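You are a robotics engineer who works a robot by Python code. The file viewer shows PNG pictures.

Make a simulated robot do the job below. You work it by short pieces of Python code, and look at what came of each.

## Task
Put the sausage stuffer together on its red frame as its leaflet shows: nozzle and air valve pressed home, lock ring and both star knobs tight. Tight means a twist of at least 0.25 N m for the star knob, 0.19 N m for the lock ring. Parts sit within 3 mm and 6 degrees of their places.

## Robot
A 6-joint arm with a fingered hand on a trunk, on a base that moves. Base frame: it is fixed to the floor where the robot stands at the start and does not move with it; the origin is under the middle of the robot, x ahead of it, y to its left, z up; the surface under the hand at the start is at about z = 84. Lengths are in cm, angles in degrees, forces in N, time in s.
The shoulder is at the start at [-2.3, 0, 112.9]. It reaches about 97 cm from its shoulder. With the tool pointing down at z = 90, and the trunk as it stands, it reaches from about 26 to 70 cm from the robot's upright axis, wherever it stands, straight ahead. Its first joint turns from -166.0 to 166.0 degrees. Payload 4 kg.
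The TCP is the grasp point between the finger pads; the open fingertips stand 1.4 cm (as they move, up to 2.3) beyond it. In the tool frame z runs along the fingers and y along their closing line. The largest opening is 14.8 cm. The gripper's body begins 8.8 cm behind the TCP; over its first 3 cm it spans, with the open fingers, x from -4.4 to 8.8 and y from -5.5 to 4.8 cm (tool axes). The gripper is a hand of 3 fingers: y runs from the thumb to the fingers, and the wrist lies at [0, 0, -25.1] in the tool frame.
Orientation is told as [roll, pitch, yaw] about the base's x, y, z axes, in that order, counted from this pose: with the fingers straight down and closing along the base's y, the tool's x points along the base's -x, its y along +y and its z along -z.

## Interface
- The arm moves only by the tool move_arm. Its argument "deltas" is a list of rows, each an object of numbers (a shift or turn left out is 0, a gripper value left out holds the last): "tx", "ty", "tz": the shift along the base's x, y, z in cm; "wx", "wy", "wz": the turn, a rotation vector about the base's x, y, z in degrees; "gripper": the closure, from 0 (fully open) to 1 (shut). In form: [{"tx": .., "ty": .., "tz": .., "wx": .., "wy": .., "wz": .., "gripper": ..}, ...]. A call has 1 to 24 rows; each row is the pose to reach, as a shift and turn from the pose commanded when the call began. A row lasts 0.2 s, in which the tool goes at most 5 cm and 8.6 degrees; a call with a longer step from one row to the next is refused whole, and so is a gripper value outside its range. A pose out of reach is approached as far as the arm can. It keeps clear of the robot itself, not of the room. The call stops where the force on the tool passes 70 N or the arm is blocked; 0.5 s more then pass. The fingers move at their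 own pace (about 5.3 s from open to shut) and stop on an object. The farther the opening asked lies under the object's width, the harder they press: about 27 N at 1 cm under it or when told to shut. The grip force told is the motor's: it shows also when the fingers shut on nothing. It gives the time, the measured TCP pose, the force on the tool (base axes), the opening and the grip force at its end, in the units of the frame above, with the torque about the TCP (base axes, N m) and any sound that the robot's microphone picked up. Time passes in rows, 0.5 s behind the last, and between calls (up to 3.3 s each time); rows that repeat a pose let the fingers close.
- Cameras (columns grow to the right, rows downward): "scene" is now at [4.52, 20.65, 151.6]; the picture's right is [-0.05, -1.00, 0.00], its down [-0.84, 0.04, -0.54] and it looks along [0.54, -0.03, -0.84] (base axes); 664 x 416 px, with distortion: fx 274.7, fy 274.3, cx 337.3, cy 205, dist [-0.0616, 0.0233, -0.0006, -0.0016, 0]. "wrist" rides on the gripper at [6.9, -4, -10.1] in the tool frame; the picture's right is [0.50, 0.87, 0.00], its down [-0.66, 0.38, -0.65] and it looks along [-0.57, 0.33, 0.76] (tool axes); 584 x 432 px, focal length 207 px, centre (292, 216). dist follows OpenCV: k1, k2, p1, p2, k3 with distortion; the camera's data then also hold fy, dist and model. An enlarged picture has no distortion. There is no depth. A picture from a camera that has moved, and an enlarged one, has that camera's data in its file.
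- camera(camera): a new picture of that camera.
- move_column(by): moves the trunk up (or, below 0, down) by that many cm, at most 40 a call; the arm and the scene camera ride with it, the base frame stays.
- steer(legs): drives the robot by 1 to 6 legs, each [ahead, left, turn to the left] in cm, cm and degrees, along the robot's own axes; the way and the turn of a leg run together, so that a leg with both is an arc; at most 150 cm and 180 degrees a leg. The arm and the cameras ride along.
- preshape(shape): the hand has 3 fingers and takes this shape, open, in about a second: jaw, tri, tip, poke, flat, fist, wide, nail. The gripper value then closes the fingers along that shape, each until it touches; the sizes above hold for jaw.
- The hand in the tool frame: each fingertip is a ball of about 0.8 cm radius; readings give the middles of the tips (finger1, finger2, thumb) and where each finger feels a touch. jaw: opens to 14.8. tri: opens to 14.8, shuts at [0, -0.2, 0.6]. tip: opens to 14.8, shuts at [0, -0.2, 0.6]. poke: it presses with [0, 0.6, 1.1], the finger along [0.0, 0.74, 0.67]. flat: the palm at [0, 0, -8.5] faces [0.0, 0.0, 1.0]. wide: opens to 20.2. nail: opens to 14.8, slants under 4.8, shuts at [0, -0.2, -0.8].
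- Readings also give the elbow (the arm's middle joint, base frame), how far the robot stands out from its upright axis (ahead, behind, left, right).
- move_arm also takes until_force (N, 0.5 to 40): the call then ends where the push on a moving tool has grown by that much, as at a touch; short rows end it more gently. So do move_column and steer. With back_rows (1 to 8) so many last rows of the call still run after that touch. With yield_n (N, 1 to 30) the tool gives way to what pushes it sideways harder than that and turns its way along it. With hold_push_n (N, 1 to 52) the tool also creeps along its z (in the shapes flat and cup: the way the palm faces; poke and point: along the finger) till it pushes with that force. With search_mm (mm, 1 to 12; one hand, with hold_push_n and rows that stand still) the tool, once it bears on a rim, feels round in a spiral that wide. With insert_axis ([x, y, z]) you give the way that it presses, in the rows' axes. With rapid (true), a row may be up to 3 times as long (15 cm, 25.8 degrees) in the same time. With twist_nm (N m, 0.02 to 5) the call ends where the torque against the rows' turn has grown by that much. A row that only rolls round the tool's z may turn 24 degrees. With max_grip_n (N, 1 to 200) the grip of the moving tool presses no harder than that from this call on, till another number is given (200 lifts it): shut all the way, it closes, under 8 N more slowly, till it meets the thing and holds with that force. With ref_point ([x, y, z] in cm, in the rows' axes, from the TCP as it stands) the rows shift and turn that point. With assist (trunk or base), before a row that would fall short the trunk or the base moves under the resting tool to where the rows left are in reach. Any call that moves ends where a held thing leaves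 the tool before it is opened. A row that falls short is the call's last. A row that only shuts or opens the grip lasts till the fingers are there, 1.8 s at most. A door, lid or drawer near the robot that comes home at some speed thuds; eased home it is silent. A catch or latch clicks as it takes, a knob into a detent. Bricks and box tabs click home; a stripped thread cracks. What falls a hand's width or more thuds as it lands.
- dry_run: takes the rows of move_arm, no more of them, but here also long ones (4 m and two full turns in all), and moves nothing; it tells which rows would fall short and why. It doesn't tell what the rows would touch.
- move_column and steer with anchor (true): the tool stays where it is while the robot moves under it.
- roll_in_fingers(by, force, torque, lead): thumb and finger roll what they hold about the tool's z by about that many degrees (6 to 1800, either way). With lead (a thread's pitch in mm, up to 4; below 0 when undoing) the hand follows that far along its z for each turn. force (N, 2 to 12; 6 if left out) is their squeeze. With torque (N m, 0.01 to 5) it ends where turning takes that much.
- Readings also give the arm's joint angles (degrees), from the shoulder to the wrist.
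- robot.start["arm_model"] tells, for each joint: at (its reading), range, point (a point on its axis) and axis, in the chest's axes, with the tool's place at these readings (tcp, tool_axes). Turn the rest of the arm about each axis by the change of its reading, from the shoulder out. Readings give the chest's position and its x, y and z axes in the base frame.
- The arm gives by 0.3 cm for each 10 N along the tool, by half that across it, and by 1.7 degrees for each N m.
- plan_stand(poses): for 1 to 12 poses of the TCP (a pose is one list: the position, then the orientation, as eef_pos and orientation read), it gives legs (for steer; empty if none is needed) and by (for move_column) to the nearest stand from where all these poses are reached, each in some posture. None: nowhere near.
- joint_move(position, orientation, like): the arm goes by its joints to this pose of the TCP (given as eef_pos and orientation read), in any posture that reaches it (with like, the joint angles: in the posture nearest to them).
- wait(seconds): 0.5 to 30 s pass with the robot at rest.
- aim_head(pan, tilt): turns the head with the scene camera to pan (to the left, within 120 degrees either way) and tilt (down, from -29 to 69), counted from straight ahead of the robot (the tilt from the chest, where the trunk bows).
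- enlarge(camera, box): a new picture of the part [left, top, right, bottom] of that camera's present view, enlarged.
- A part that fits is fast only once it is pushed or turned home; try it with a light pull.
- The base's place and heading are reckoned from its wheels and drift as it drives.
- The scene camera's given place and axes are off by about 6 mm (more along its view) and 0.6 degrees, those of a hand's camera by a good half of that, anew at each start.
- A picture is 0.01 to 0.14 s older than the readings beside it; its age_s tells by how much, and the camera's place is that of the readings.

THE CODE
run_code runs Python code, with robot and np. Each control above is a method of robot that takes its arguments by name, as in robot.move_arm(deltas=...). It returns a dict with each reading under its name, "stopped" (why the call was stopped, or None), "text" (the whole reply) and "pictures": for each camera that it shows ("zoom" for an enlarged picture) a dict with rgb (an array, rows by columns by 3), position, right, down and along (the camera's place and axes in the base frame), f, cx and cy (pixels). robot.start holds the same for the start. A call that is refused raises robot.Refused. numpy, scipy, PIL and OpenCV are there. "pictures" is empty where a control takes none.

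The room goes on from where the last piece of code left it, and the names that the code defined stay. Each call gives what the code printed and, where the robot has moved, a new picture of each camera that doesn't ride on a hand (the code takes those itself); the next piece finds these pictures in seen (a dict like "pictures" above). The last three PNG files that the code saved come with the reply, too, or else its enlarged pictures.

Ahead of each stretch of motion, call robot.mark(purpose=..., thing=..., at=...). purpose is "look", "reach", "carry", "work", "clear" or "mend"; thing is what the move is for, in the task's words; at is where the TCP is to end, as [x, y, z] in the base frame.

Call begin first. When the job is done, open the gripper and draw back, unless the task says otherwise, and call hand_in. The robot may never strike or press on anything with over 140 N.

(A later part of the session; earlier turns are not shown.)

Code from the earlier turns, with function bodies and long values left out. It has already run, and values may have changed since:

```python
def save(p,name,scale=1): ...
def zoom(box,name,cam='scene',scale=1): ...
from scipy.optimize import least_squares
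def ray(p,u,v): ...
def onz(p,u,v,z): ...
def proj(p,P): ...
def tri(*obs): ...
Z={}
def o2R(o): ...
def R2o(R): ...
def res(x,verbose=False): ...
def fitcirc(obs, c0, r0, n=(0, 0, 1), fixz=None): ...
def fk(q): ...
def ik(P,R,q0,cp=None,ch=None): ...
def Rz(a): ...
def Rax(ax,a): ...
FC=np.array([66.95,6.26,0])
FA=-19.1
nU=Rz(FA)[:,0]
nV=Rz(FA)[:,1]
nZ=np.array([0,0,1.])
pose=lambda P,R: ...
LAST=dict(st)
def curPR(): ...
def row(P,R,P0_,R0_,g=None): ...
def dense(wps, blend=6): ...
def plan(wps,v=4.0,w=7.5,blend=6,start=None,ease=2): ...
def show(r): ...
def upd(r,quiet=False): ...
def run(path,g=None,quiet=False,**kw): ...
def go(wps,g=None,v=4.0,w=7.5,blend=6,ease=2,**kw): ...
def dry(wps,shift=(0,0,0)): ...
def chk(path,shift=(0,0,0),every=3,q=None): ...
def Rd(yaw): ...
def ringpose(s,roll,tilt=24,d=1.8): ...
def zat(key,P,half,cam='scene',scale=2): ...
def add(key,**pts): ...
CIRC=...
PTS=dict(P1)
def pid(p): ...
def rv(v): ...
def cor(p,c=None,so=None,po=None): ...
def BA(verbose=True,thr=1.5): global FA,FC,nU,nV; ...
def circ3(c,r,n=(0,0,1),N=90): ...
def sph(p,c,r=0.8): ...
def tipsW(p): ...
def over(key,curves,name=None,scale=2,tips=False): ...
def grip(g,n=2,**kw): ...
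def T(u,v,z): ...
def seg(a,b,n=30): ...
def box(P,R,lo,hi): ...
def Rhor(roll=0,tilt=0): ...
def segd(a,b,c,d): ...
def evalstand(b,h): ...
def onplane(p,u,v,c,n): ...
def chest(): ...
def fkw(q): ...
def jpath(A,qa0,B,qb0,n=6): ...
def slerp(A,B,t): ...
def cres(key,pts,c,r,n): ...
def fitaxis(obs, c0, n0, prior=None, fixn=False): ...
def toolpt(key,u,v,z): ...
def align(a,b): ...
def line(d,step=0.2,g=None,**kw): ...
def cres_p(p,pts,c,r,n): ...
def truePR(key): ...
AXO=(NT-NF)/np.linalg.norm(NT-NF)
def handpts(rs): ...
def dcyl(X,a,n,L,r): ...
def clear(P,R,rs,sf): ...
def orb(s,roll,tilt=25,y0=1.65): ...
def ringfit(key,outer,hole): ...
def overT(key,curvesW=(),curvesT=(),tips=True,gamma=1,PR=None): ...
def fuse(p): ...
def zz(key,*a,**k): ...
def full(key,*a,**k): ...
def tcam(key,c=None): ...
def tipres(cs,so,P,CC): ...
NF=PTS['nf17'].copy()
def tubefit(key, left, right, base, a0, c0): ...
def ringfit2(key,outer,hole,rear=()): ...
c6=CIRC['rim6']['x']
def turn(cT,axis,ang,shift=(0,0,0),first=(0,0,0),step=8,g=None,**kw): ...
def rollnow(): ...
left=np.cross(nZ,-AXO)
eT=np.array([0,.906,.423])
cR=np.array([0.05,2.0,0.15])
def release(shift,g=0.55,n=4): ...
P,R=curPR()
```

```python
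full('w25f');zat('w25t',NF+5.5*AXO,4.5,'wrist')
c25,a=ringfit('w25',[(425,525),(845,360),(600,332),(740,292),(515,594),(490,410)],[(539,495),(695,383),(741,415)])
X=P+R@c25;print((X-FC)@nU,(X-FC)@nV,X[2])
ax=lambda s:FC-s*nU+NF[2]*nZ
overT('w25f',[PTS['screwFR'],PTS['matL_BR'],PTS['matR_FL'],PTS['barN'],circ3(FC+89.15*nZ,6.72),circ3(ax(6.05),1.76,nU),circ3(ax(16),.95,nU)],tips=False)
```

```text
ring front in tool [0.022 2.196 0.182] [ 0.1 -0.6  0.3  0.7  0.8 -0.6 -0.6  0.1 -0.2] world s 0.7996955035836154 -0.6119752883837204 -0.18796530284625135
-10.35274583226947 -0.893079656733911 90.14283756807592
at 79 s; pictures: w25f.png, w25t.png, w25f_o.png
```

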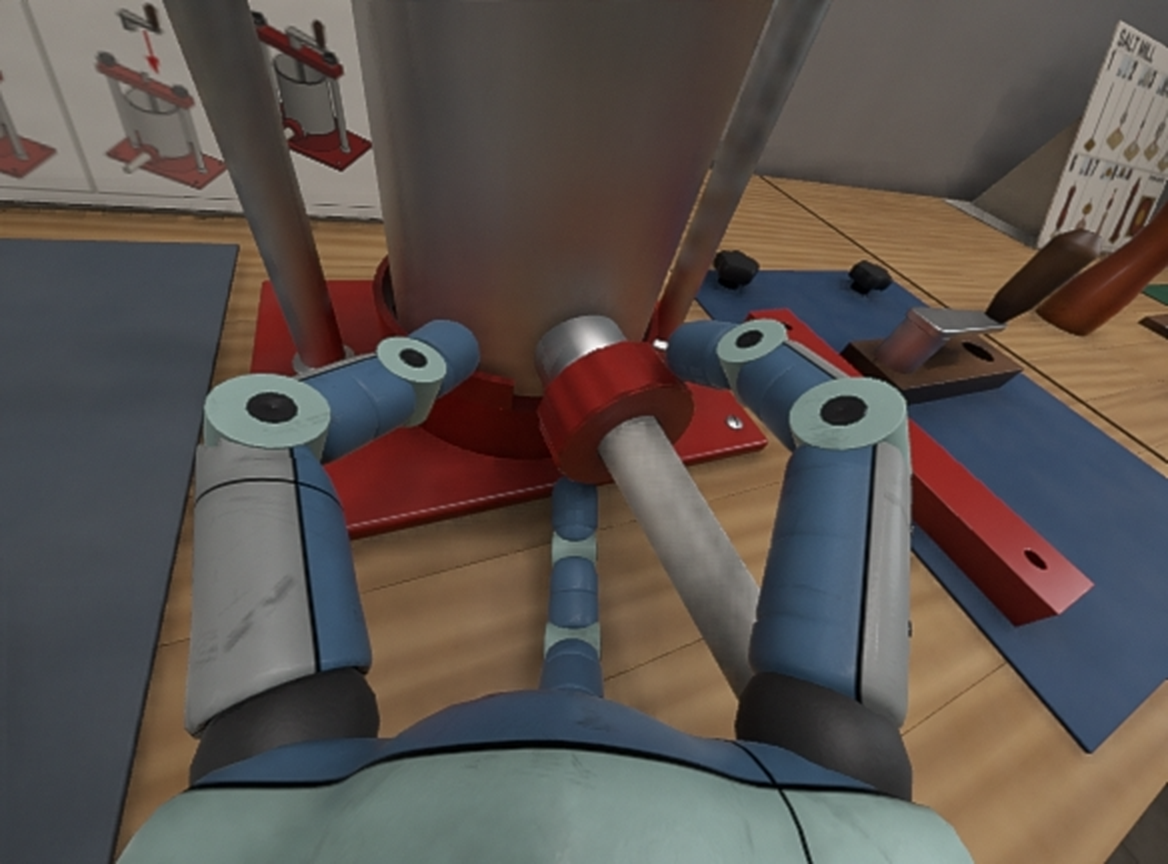

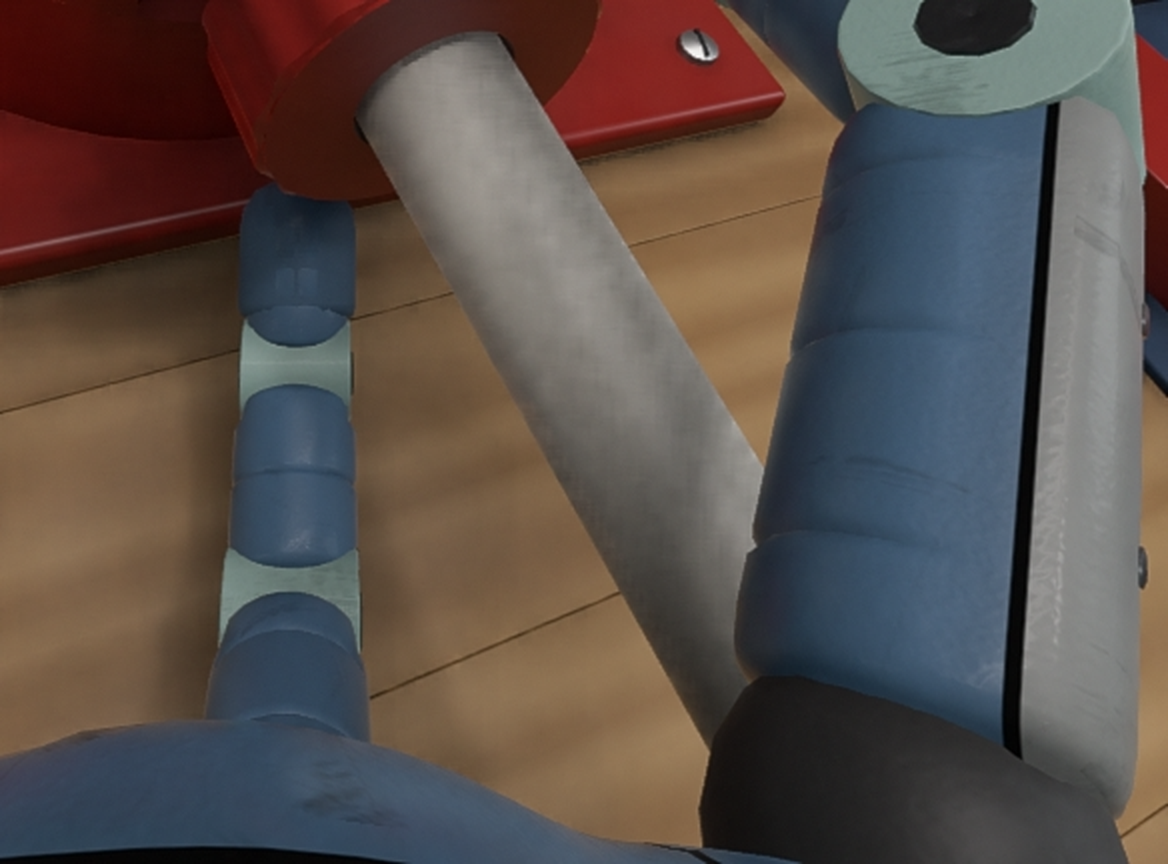

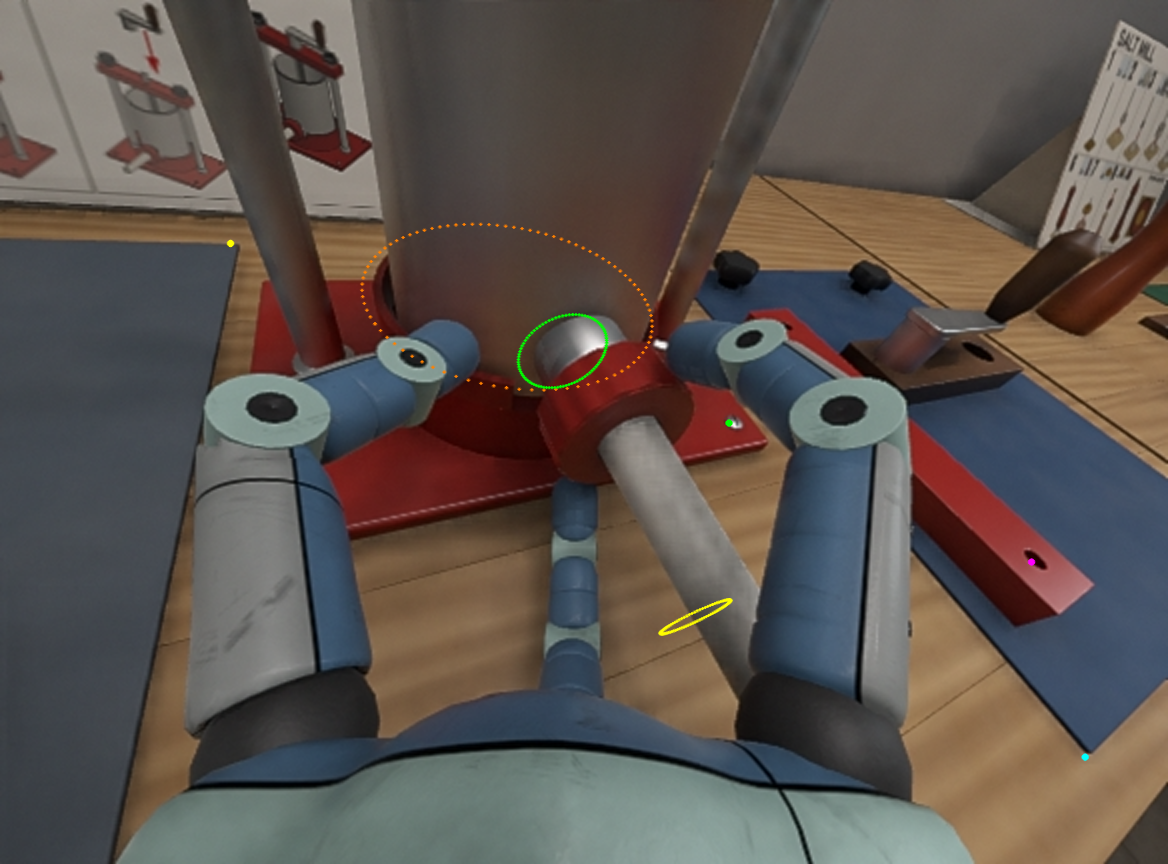

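```python
def locate(key,pts,sp=0.3,sr=0.3):
    P,R=Z[key]['eef']
    def un(x): return P+x[:3],rv(x[3:])@R
    def f(x):
        P_,R_=un(x);r=[x[:3]/sp,x[3:]/sr]
        for k,n,uv in pts: r.append((proj(tcam(k),R_.T@(PTS[n]-P_))[0]-np.array(uv)/2)/0.6)
        return np.concatenate(r)
    s=least_squares(f,np.zeros(6));print('locate',s.x,np.round(s.fun[6:],1));return un(s.x)
Pt,Rt=locate('w25f',[('w25','screwFR',(971,400)),('w25f','matL_BR',(239,244)),('w25f','matR_FL',(1091,751)),('w25f','barN',(1036,560))])
X=Pt+Rt@c25;print((X-FC)@nU,(X-FC)@nV,X[2])
Z['w25t']['eef']=(Pt,Rt)
f_,n_=tubefit('w25t',[(455,292),(622,594),(710,748)],[(628,244),(763,466)],[],Rt.T@AXO,c25-0.8*Rt.T@AXO)
print(Rt@n_,np.degrees(np.arctan2(*(Rt@n_)[1::-1])),FA+180,(Pt+Rt@f_-FC)@nV,(Pt+Rt@f_)[2])
overT('w25f',[PTS['screwFR'],PTS['matL_BR'],PTS['matR_FL'],PTS['barN'],circ3(FC+89.15*nZ,6.72),circ3(ax(6.05),1.76,nU),circ3(ax(16),.95,nU)],tips=False,PR=(Pt,Rt))
```

```text
locate [ 0.105  0.391 -0.007 -0.018 -0.11  -0.017] [ 0.2 -0.1 -0.2  0.2 -0.4  0.8 -0.  -0.7]
-10.375160641882626 -0.48792957358568184 90.13378325191367
[ 0.6  0.5 -1.   1.4 -1.3 -0.1  0.2 -0.3 -0.2]
[-0.96   0.278 -0.   ] 163.83986474668228 161.6488393984976 -0.4002824159431186 90.23024822652015
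at 79 s; pictures: w25f_o.png
```

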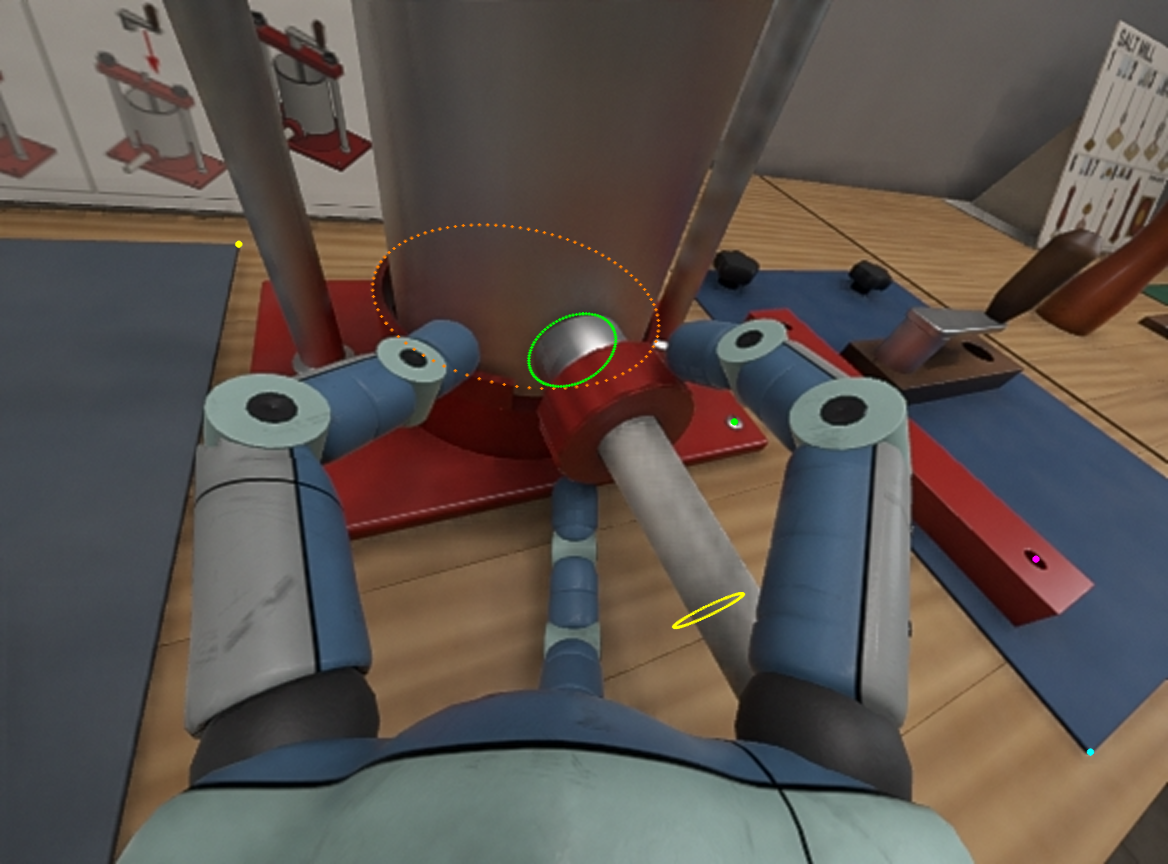

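```python
def regrip(d,F=8):
    P,R=curPR();r=upd(robot.move_arm(deltas=[row(P+d,R,P,R,1.0)]*2,max_grip_n=F),True);print('grip',r['t'],r['fingertips'],r['finger_force'],r['contact_force'],r['ft_torque'])
def ringstate():
    P,R=curPR();F=np.array(LAST['contact_force']);Tq=np.array(LAST['ft_torque'])-np.cross(R@cR/100,F)
    print('roll',round(rollnow(),1),'F out,left,up',np.round([F@AXO,F@left,F[2]],1),'T resist,left,up',np.round([Tq@AXO,Tq@left,Tq[2]],3),P+R@cR)
regrip(R@(0.1*eT))
ringstate()
turn(cR,-AXO,120,shift=-0.1*AXO+0.3*left,twist_nm=0.26)
ringstate();zat('w26',NF+0.5*AXO,4.5,'wrist')
```

```text
grip 81.1 [[3.24, 1.82, 0.5], [-2.88, 1.6, 0.48], [-0.05, -1.66, 0.49]] 7.6 [0.8, 0.9, 0.4] [-0.03, -0.01, 0.02]
roll -70.2 F out,left,up [-0.5  1.1  0.4] T resist,left,up [ 0.025 -0.019  0.019] [56.386  9.682 90.174]
t: 84.7 | eef_pos: [56.86, 8.4, 91.59] | orientation: [-64.7, -50.0, 72.5] | contact_force: [0.0, -2.0, 2.2] | ft_torque: [-0.01, -0.02, -0.04] | grip_width: 3.84 | finger_force: 8.2 | fingertips: [[3.15, 1.72, 0.48], [-3.01, 1.43, 0.5], [-0.05, -1.66, 0.49]] | touch: [[2.72, 1.68, 0.46], [-2.31, 1.38, 0.5], [-0.04, -1.2, 0.71]] | joint angles: [-23.9, 44.7, 0.0, 134.8, -158.2, 81.0, 52.4] | joints allow a turn about the tool's z of: [120.0, -220.0]
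roll 50.0 F out,left,up [-0.6 -1.9  2.2] T resist,left,up [ 0.011 -0.03  -0.045] [56.596  9.953 90.348]
at 85 s; pictures: scene, w26.png
```

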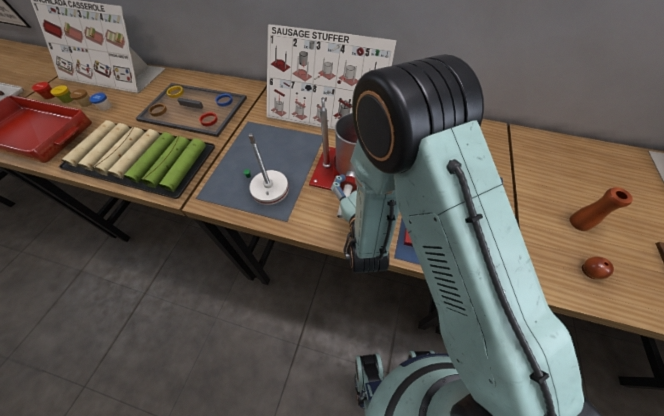

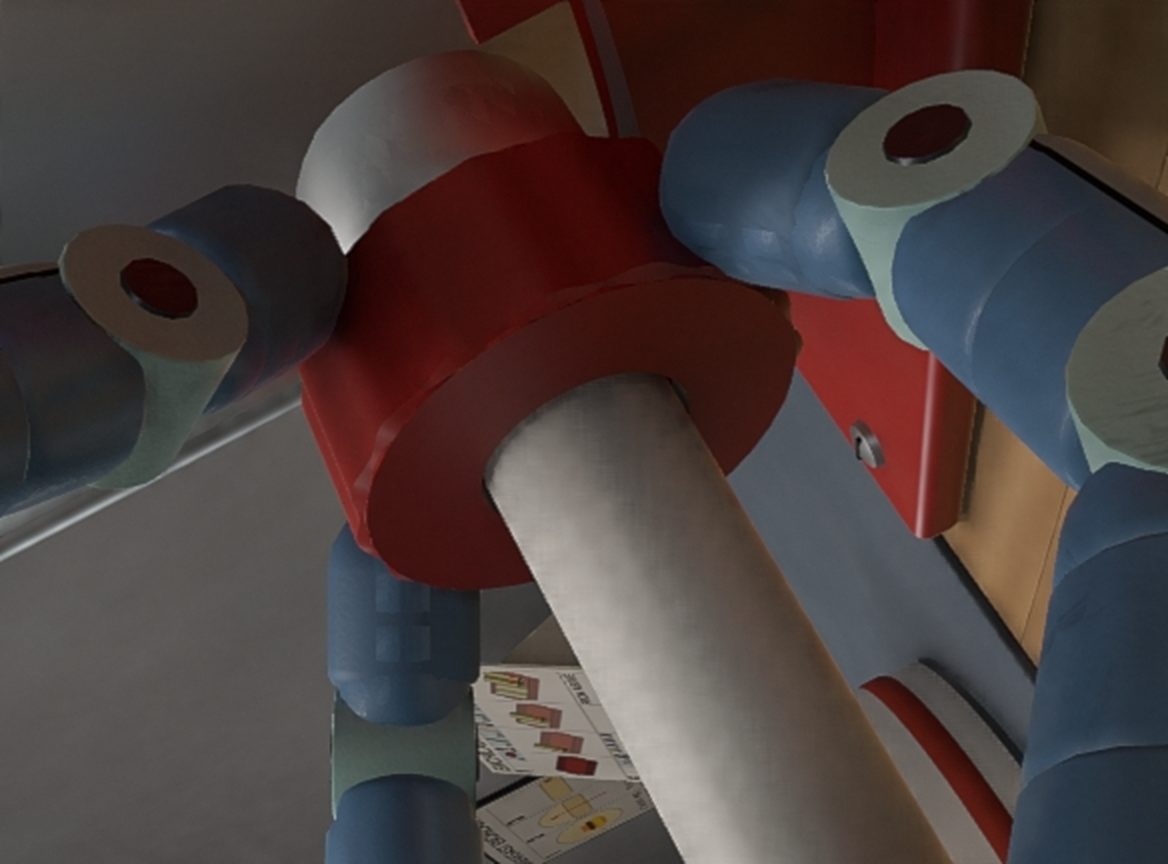

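```python
def back(ang,name):
    release(np.zeros(3),n=2)
    P,R=curPR();n=int(np.ceil(ang/8.3))+1;f=np.cumsum([0.5]+[1]*(n-2)+[0.5]);f/=f[-1];rows=[]
    for t in f:
        r=dict(zip(('tx','ty','tz','wx','wy','wz'),map(float,np.r_[0.3*np.sin(np.pi*t)*AXO,AXO*ang*t])));r['gripper']=0.55;rows.append(r)
    r=upd(robot.move_arm(deltas=rows,ref_point=[float(x) for x in R@cR]),True);assert not r['stopped'],r['text']
    P,R=curPR();zat(name,NF+0.5*AXO,4.5,'wrist');a=R.T@AXO;c=np.array([0.02,2.1,0.14])
    overT(name,curvesT=[circ3(c,2.41,a),circ3(c,1.175,a),circ3(c-4.2*a,1.76,a)],gamma=.7)
back(120,'w27')
regrip(np.zeros(3));ringstate()
if np.linalg.norm(LAST['contact_force'])<4:
    turn(cR,-AXO,120,shift=-0.1*AXO+0.05*left+0.04*nZ,twist_nm=0.26);ringstate();zat('w28',NF+0.5*AXO,4.5,'wrist')
```

```text
grip 92.2 [[3.4, 1.94, 0.55], [-2.67, 1.63, 0.56], [-0.05, -1.45, 0.56]] 5.5 [1.1, -0.3, -0.3] [-0.04, 0.01, 0.0]
roll -69.8 F out,left,up [-1.1  0.  -0.3] T resist,left,up [ 0.047  0.006 -0.02 ] [56.565  9.908 90.161]
t: 95.7 | eef_pos: [56.85, 8.13, 91.77] | orientation: [-65.0, -50.3, 72.5] | contact_force: [0.0, -2.4, 6.6] | ft_torque: [0.01, -0.07, 0.01] | grip_width: 3.53 | finger_force: 9.1 | fingertips: [[3.28, 1.82, 0.59], [-2.83, 1.39, 0.57], [0.08, -1.49, 0.63]] | touch: [[2.76, 1.81, 0.61], [-2.15, 1.38, 0.44], [0.02, -1.01, 0.8]] | joint angles: [-23.8, 44.7, 0.0, 134.8, -158.3, 81.3, 52.5] | joints allow a turn about the tool's z of: [120.0, -220.0]
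roll 50.3 F out,left,up [-0.7 -2.3  6.6] T resist,left,up [ 0.034 -0.102  0.004] [56.598  9.689 90.533]
at 96 s; pictures: scene, w27.png, w27_o.png, w28.png
```

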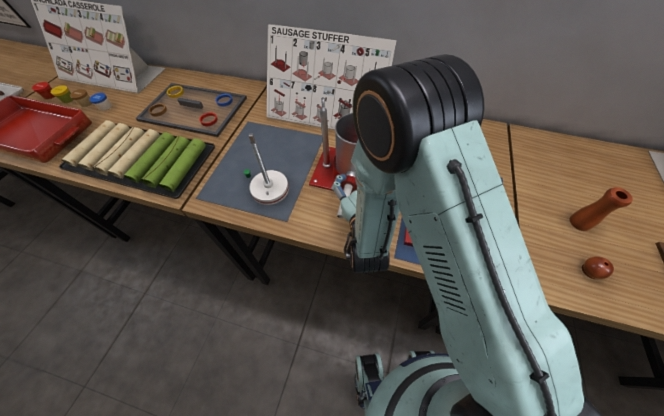

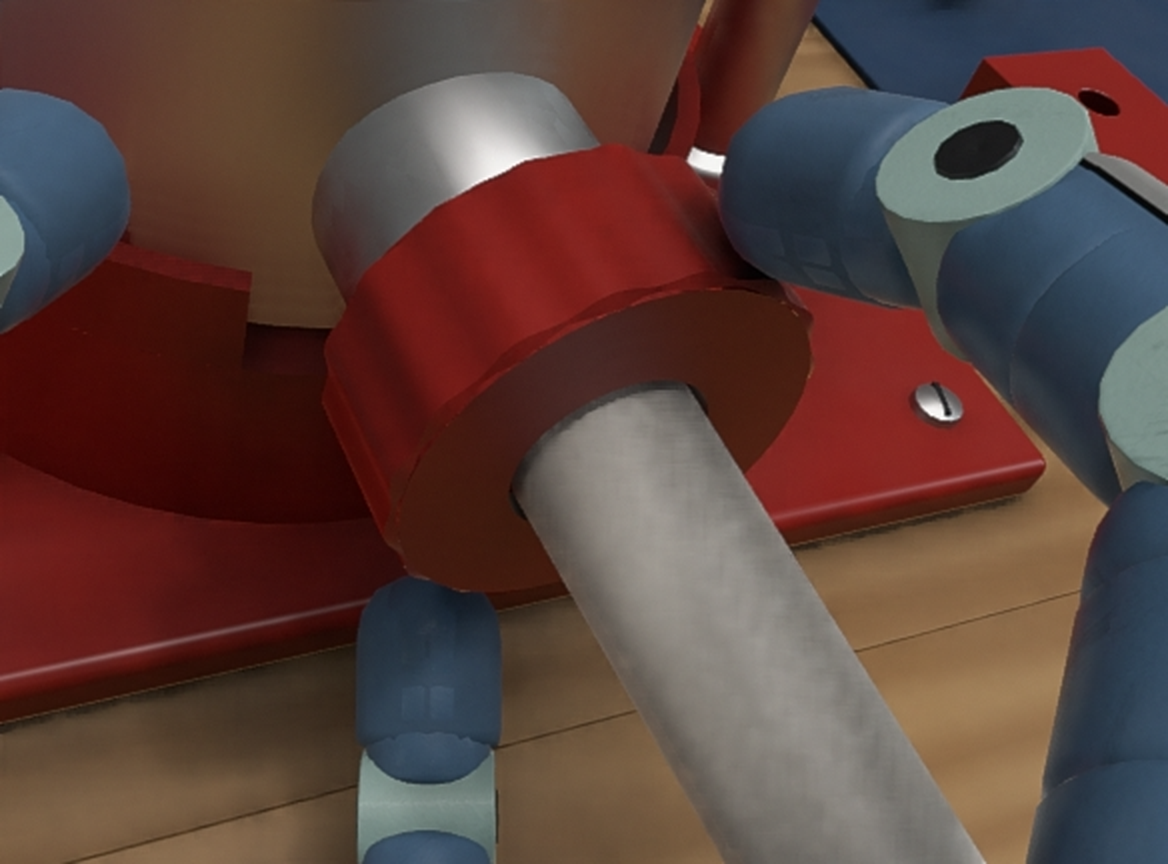

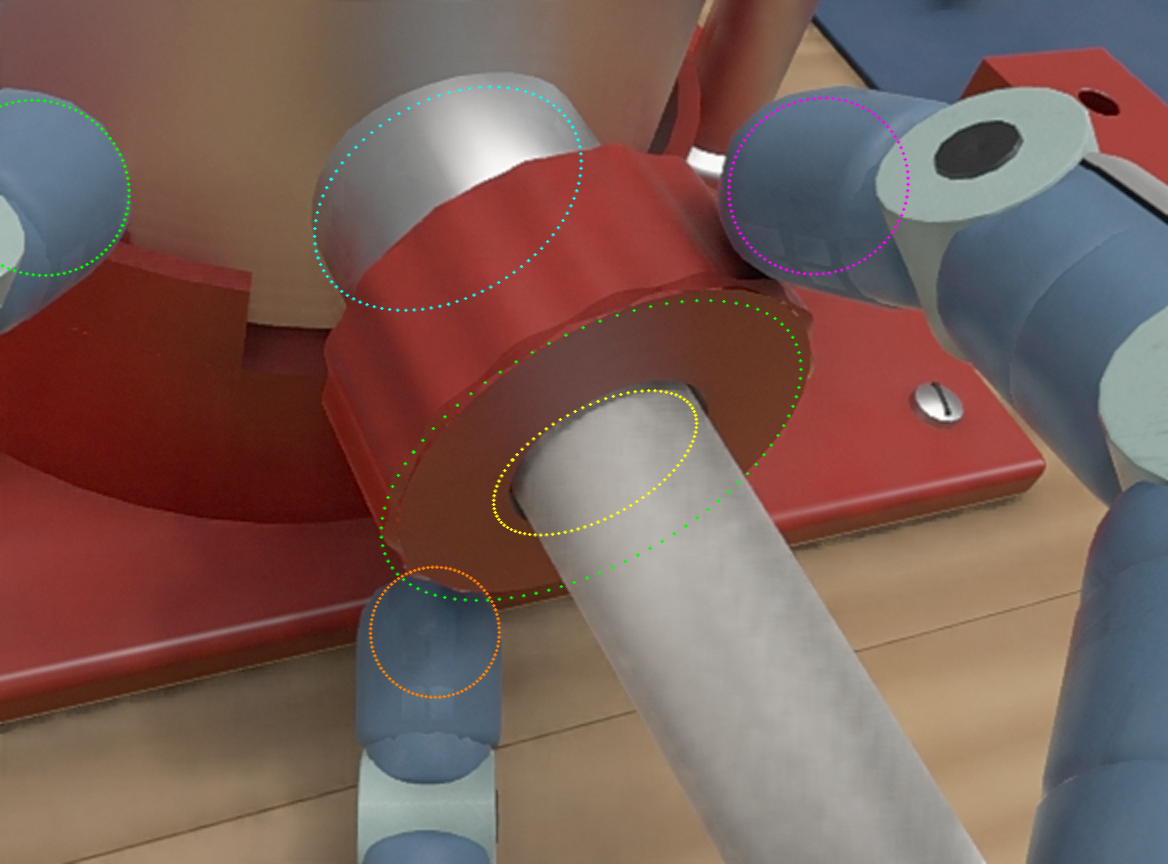

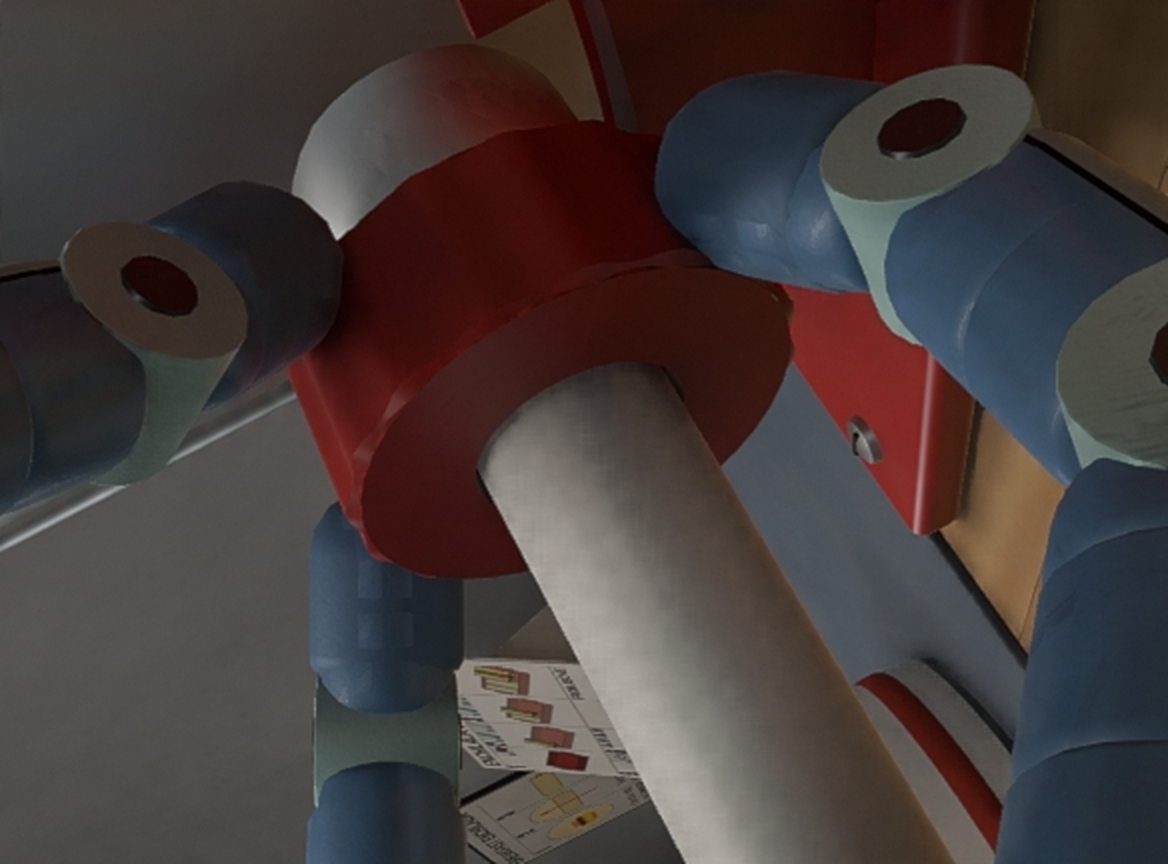

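```python
def back(ang,name,shift=(0,0,0)):
    release(np.array(shift,float),n=2)
    P,R=curPR();n=int(np.ceil(ang/8.3))+1;f=np.cumsum([0.5]+[1]*(n-2)+[0.5]);f/=f[-1];rows=[]
    for t in f:
        r=dict(zip(('tx','ty','tz','wx','wy','wz'),map(float,np.r_[0.3*np.sin(np.pi*t)*AXO,AXO*ang*t])));r['gripper']=0.55;rows.append(r)
    r=upd(robot.move_arm(deltas=rows,ref_point=[float(x) for x in R@cR]),True);assert not r['stopped'],r['text']
    P,R=curPR();zat(name,NF+0.5*AXO,4.5,'wrist');a=R.T@AXO;c=np.array([0.02,2.1,0.14])
    overT(name,curvesT=[circ3(c,2.41,a),circ3(c,1.175,a),circ3(c-4.2*a,1.76,a)],gamma=.7)
back(120,'w29',0.13*nZ-0.12*left-0.08*AXO)
regrip(np.zeros(3));ringstate()
if np.linalg.norm(LAST['contact_force'])<4:
    turn(cR,-AXO,120,shift=-0.11*AXO,step=6.5,twist_nm=0.22);ringstate();zat('w30',NF+0.5*AXO,4.5,'wrist')
```

```text
grip 102.6 [[3.06, 1.62, 0.54], [-3.1, 1.68, 0.6], [-0.01, -1.38, 0.52]] 8.7 [1.3, 1.7, 0.6] [-0.03, 0.0, 0.02]
roll -69.8 F out,left,up [-0.7  2.   0.6] T resist,left,up [ 0.03  -0.009  0.022] [56.861  9.684 90.36 ]
t: 107.1 | eef_pos: [57.11, 8.1, 91.64] | orientation: [-64.8, -50.1, 72.4] | contact_force: [0.3, 0.3, 0.7] | ft_torque: [-0.04, -0.03, 0.02] | grip_width: 3.44 | finger_force: 8.1 | fingertips: [[2.88, 1.68, 0.6], [-3.1, 1.68, 0.6], [-0.01, -1.38, 0.52]] | touch: [[2.3, 1.7, 0.64], [-2.62, 1.62, 0.58], [0.09, -0.78, 0.55]] | joint angles: [-23.3, 44.8, 0.0, 134.5, -158.7, 80.8, 52.3] | joints allow a turn about the tool's z of: [120.0, -220.0]
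roll 50.1 F out,left,up [-0.2  0.4  0.7] T resist,left,up [ 0.044 -0.043  0.025] [56.853  9.656 90.4  ]
at 107 s; pictures: scene, w29.png, w29_o.png, w30.png
```

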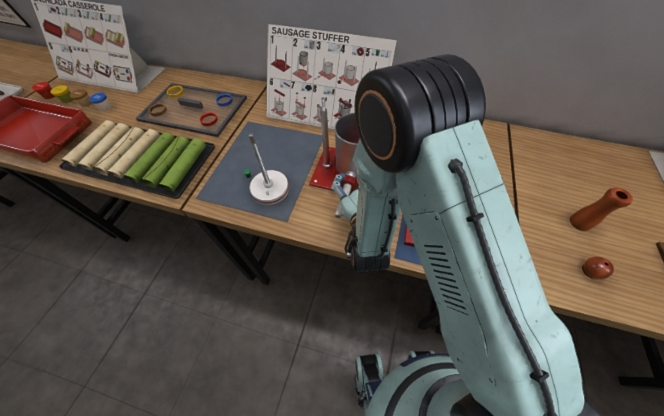

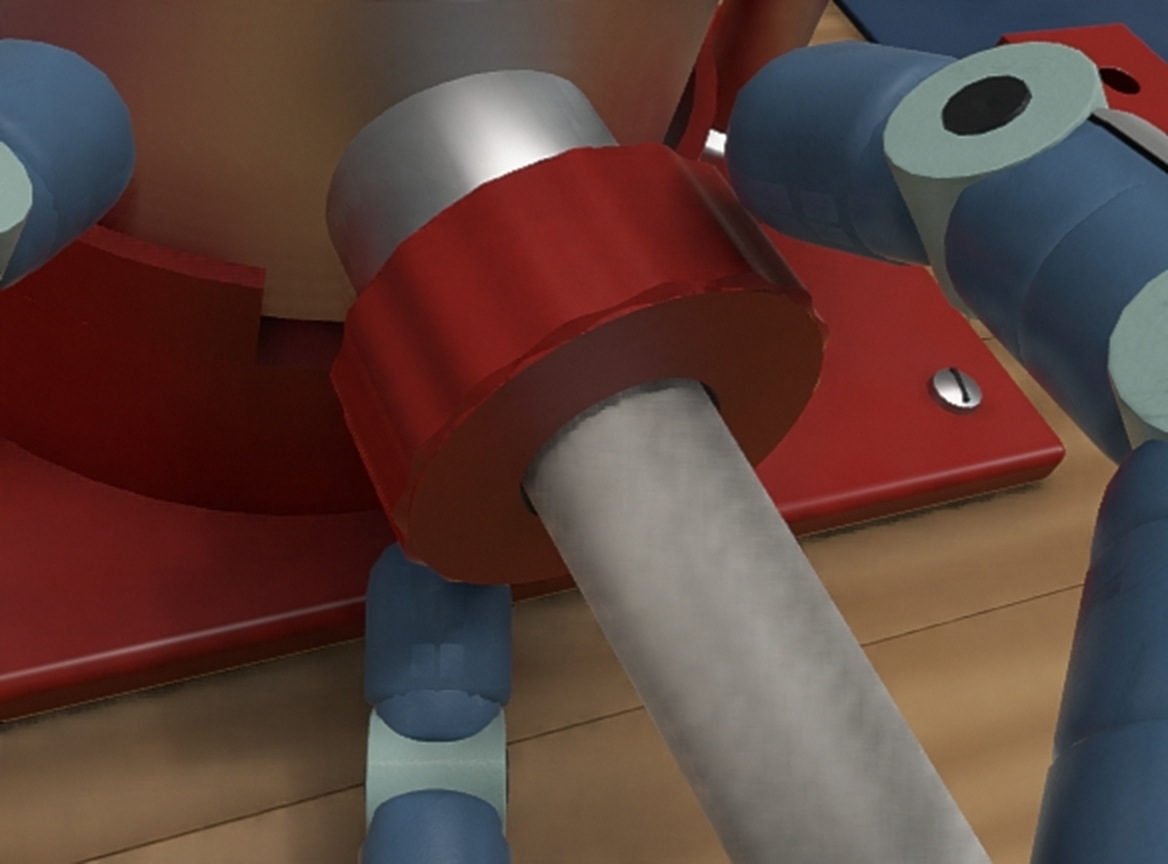

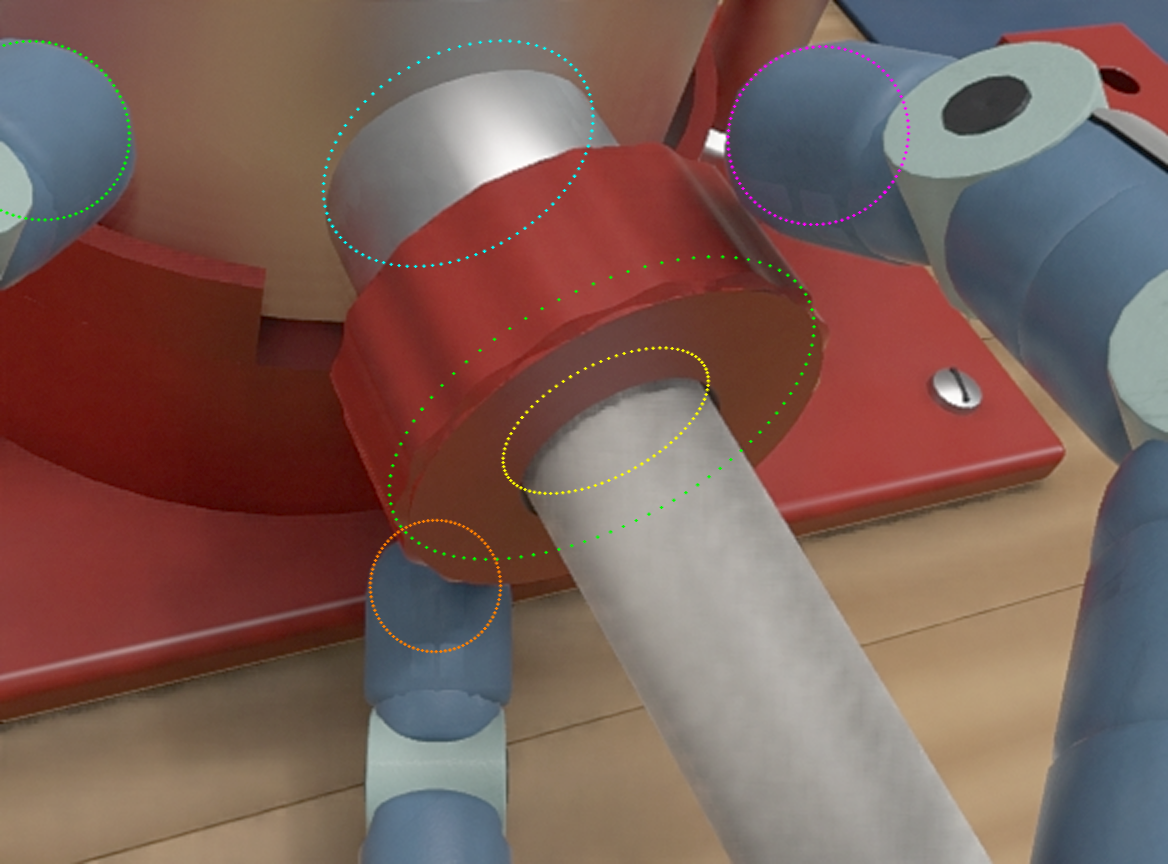

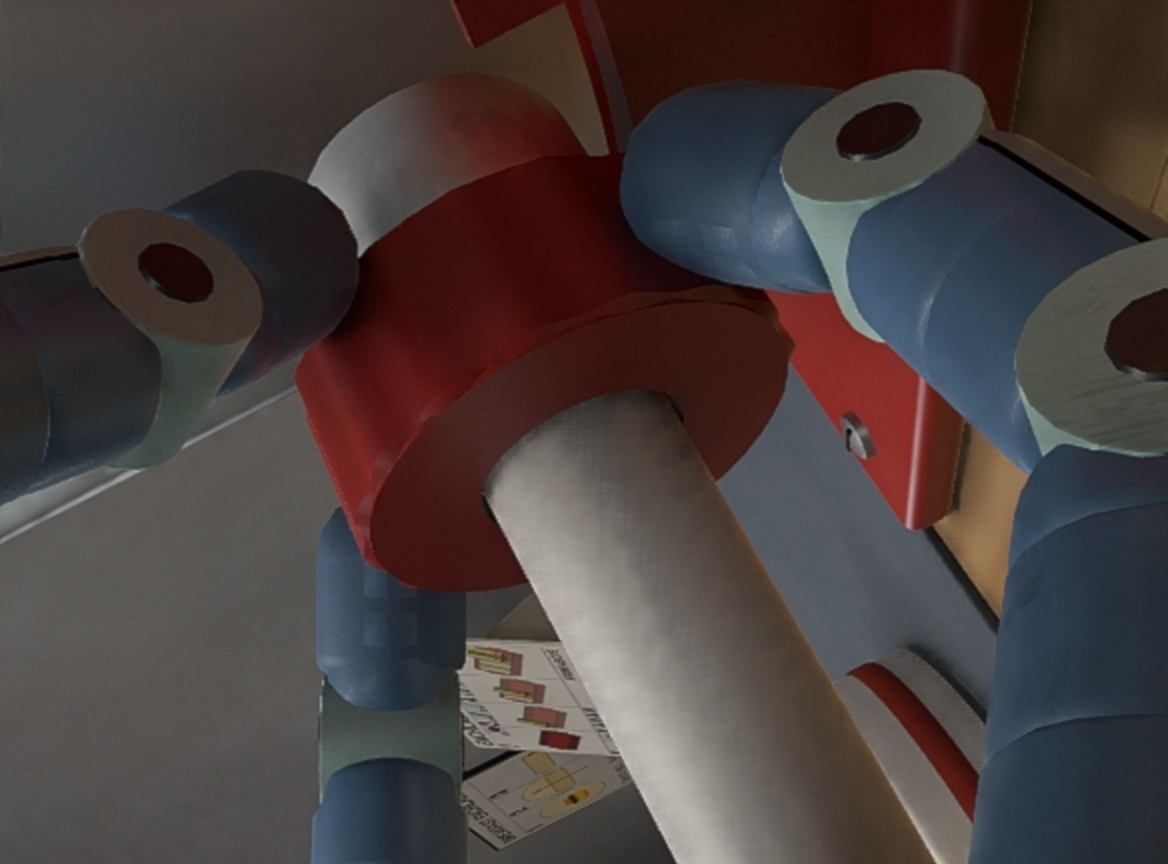

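```python
from scipy.ndimage import map_coordinates, gaussian_filter
def snapfit(p,model,x0,prior=None,rng=(5,3,2),show=False):
    # model(x) -> list of Nx3 curves; snaps them to colour edges
    img=gaussian_filter(np.sqrt(p['rgb'].astype(float)/255),(0.7,0.7,0));x=np.array(x0,float)
    for w in rng:
        T_=[];N_=[];W_=[]
        for c in model(x):
            uv=proj(p,c);t=np.gradient(uv,axis=0);t/=np.linalg.norm(t,axis=1)[:,None];n=np.stack([-t[:,1],t[:,0]],1)
            s=np.arange(-w,w+.01,.25);S=uv[:,None]+s[None,:,None]*n[:,None]-0.5
            v=np.stack([map_coordinates(img[...,k],[S[...,1],S[...,0]],order=1,mode='nearest') for k in range(3)],-1)
            g=np.linalg.norm(np.gradient(v,axis=1),axis=-1);g=gaussian_filter(g,(0,1.5));i=g.argmax(1)
            T_.append(uv+s[i][:,None]*n);N_.append(n);W_.append(np.clip(g.max(1)/0.006,0,1)*((i>0)&(i<len(s)-1)))
        T_=np.vstack(T_);N_=np.vstack(N_);W_=np.concatenate(W_)
        f=lambda x:np.r_[((np.vstack([proj(p,c) for c in model(x)])-T_)*N_).sum(1)*W_/0.4,(prior(x) if prior else [])]
        r=least_squares(f,x,loss='cauchy');x=r.x
    return x,float(np.median(np.abs(r.fun))*0.4)
def arc(c,r,n,toward,a0,a1,N=24):
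    n=np.array(n,float);u=np.array(toward,float)-np.array(c);u-=n*(u@n);u/=np.linalg.norm(u);v=np.cross(n,u);t=np.radians(np.linspace(a0,a1,N))[:,None]
    return np.array(c)+r*(np.cos(t)*u+np.sin(t)*v)
def ringmeas(key,hole_top,root_top):
    p=tcam(key);P_,R_=Z[key]['eef'];a=R_.T@AXO;cam=p['position'];up=R_.T@nZ;sd=np.cross(up,a)
    def root(c):
        X=arc(c,1.76,a,cam,-50,50);l=(X-c)@sd;return X-np.outer(6.05-np.sqrt(6.05**2-l**2),a)
    c0=np.array([0,2.2,.1]);top=lambda X:(lambda uv:uv[uv[:,1].argmin()])(proj(p,X))*2
    c0=least_squares(lambda c:np.r_[top(circ3(c,1.175,a,720))-hole_top,(c-c0)*1e-2],c0,diff_step=None).x
    s0=min(np.arange(3.4,5.4,.01),key=lambda s:abs(top(root(c0-s*a))[1]-root_top))
    m=lambda x:[arc(x[:3],2.41,a,cam,-100,100,40),arc(x[:3],1.175,a,cam,-75,75),root(x[:3]-x[3]*a)]
    x,e=snapfit(p,m,np.r_[c0,s0],rng=(6,4,2,2));overT(key,curvesT=m(x),tips=False,gamma=.7);print(key,x,round(e,2));return x
for k,h,r_ in (('w21',(680,395),46),('w25',(695,383),65),('w27',(662,380),72),('w29',(675,379),70)): ringmeas(k,h,r_)
```

```text
w21 [-0.046  2.041  0.556  5.046] 0.15
w25 [0.096 2.102 0.006 4.425] 0.18
w27 [0.097 2.229 0.273 4.387] 0.24
w29 [-0.199  2.424  0.072  4.255] 0.32
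at 107 s; pictures: w25_o.png, w27_o.png, w29_o.png
```

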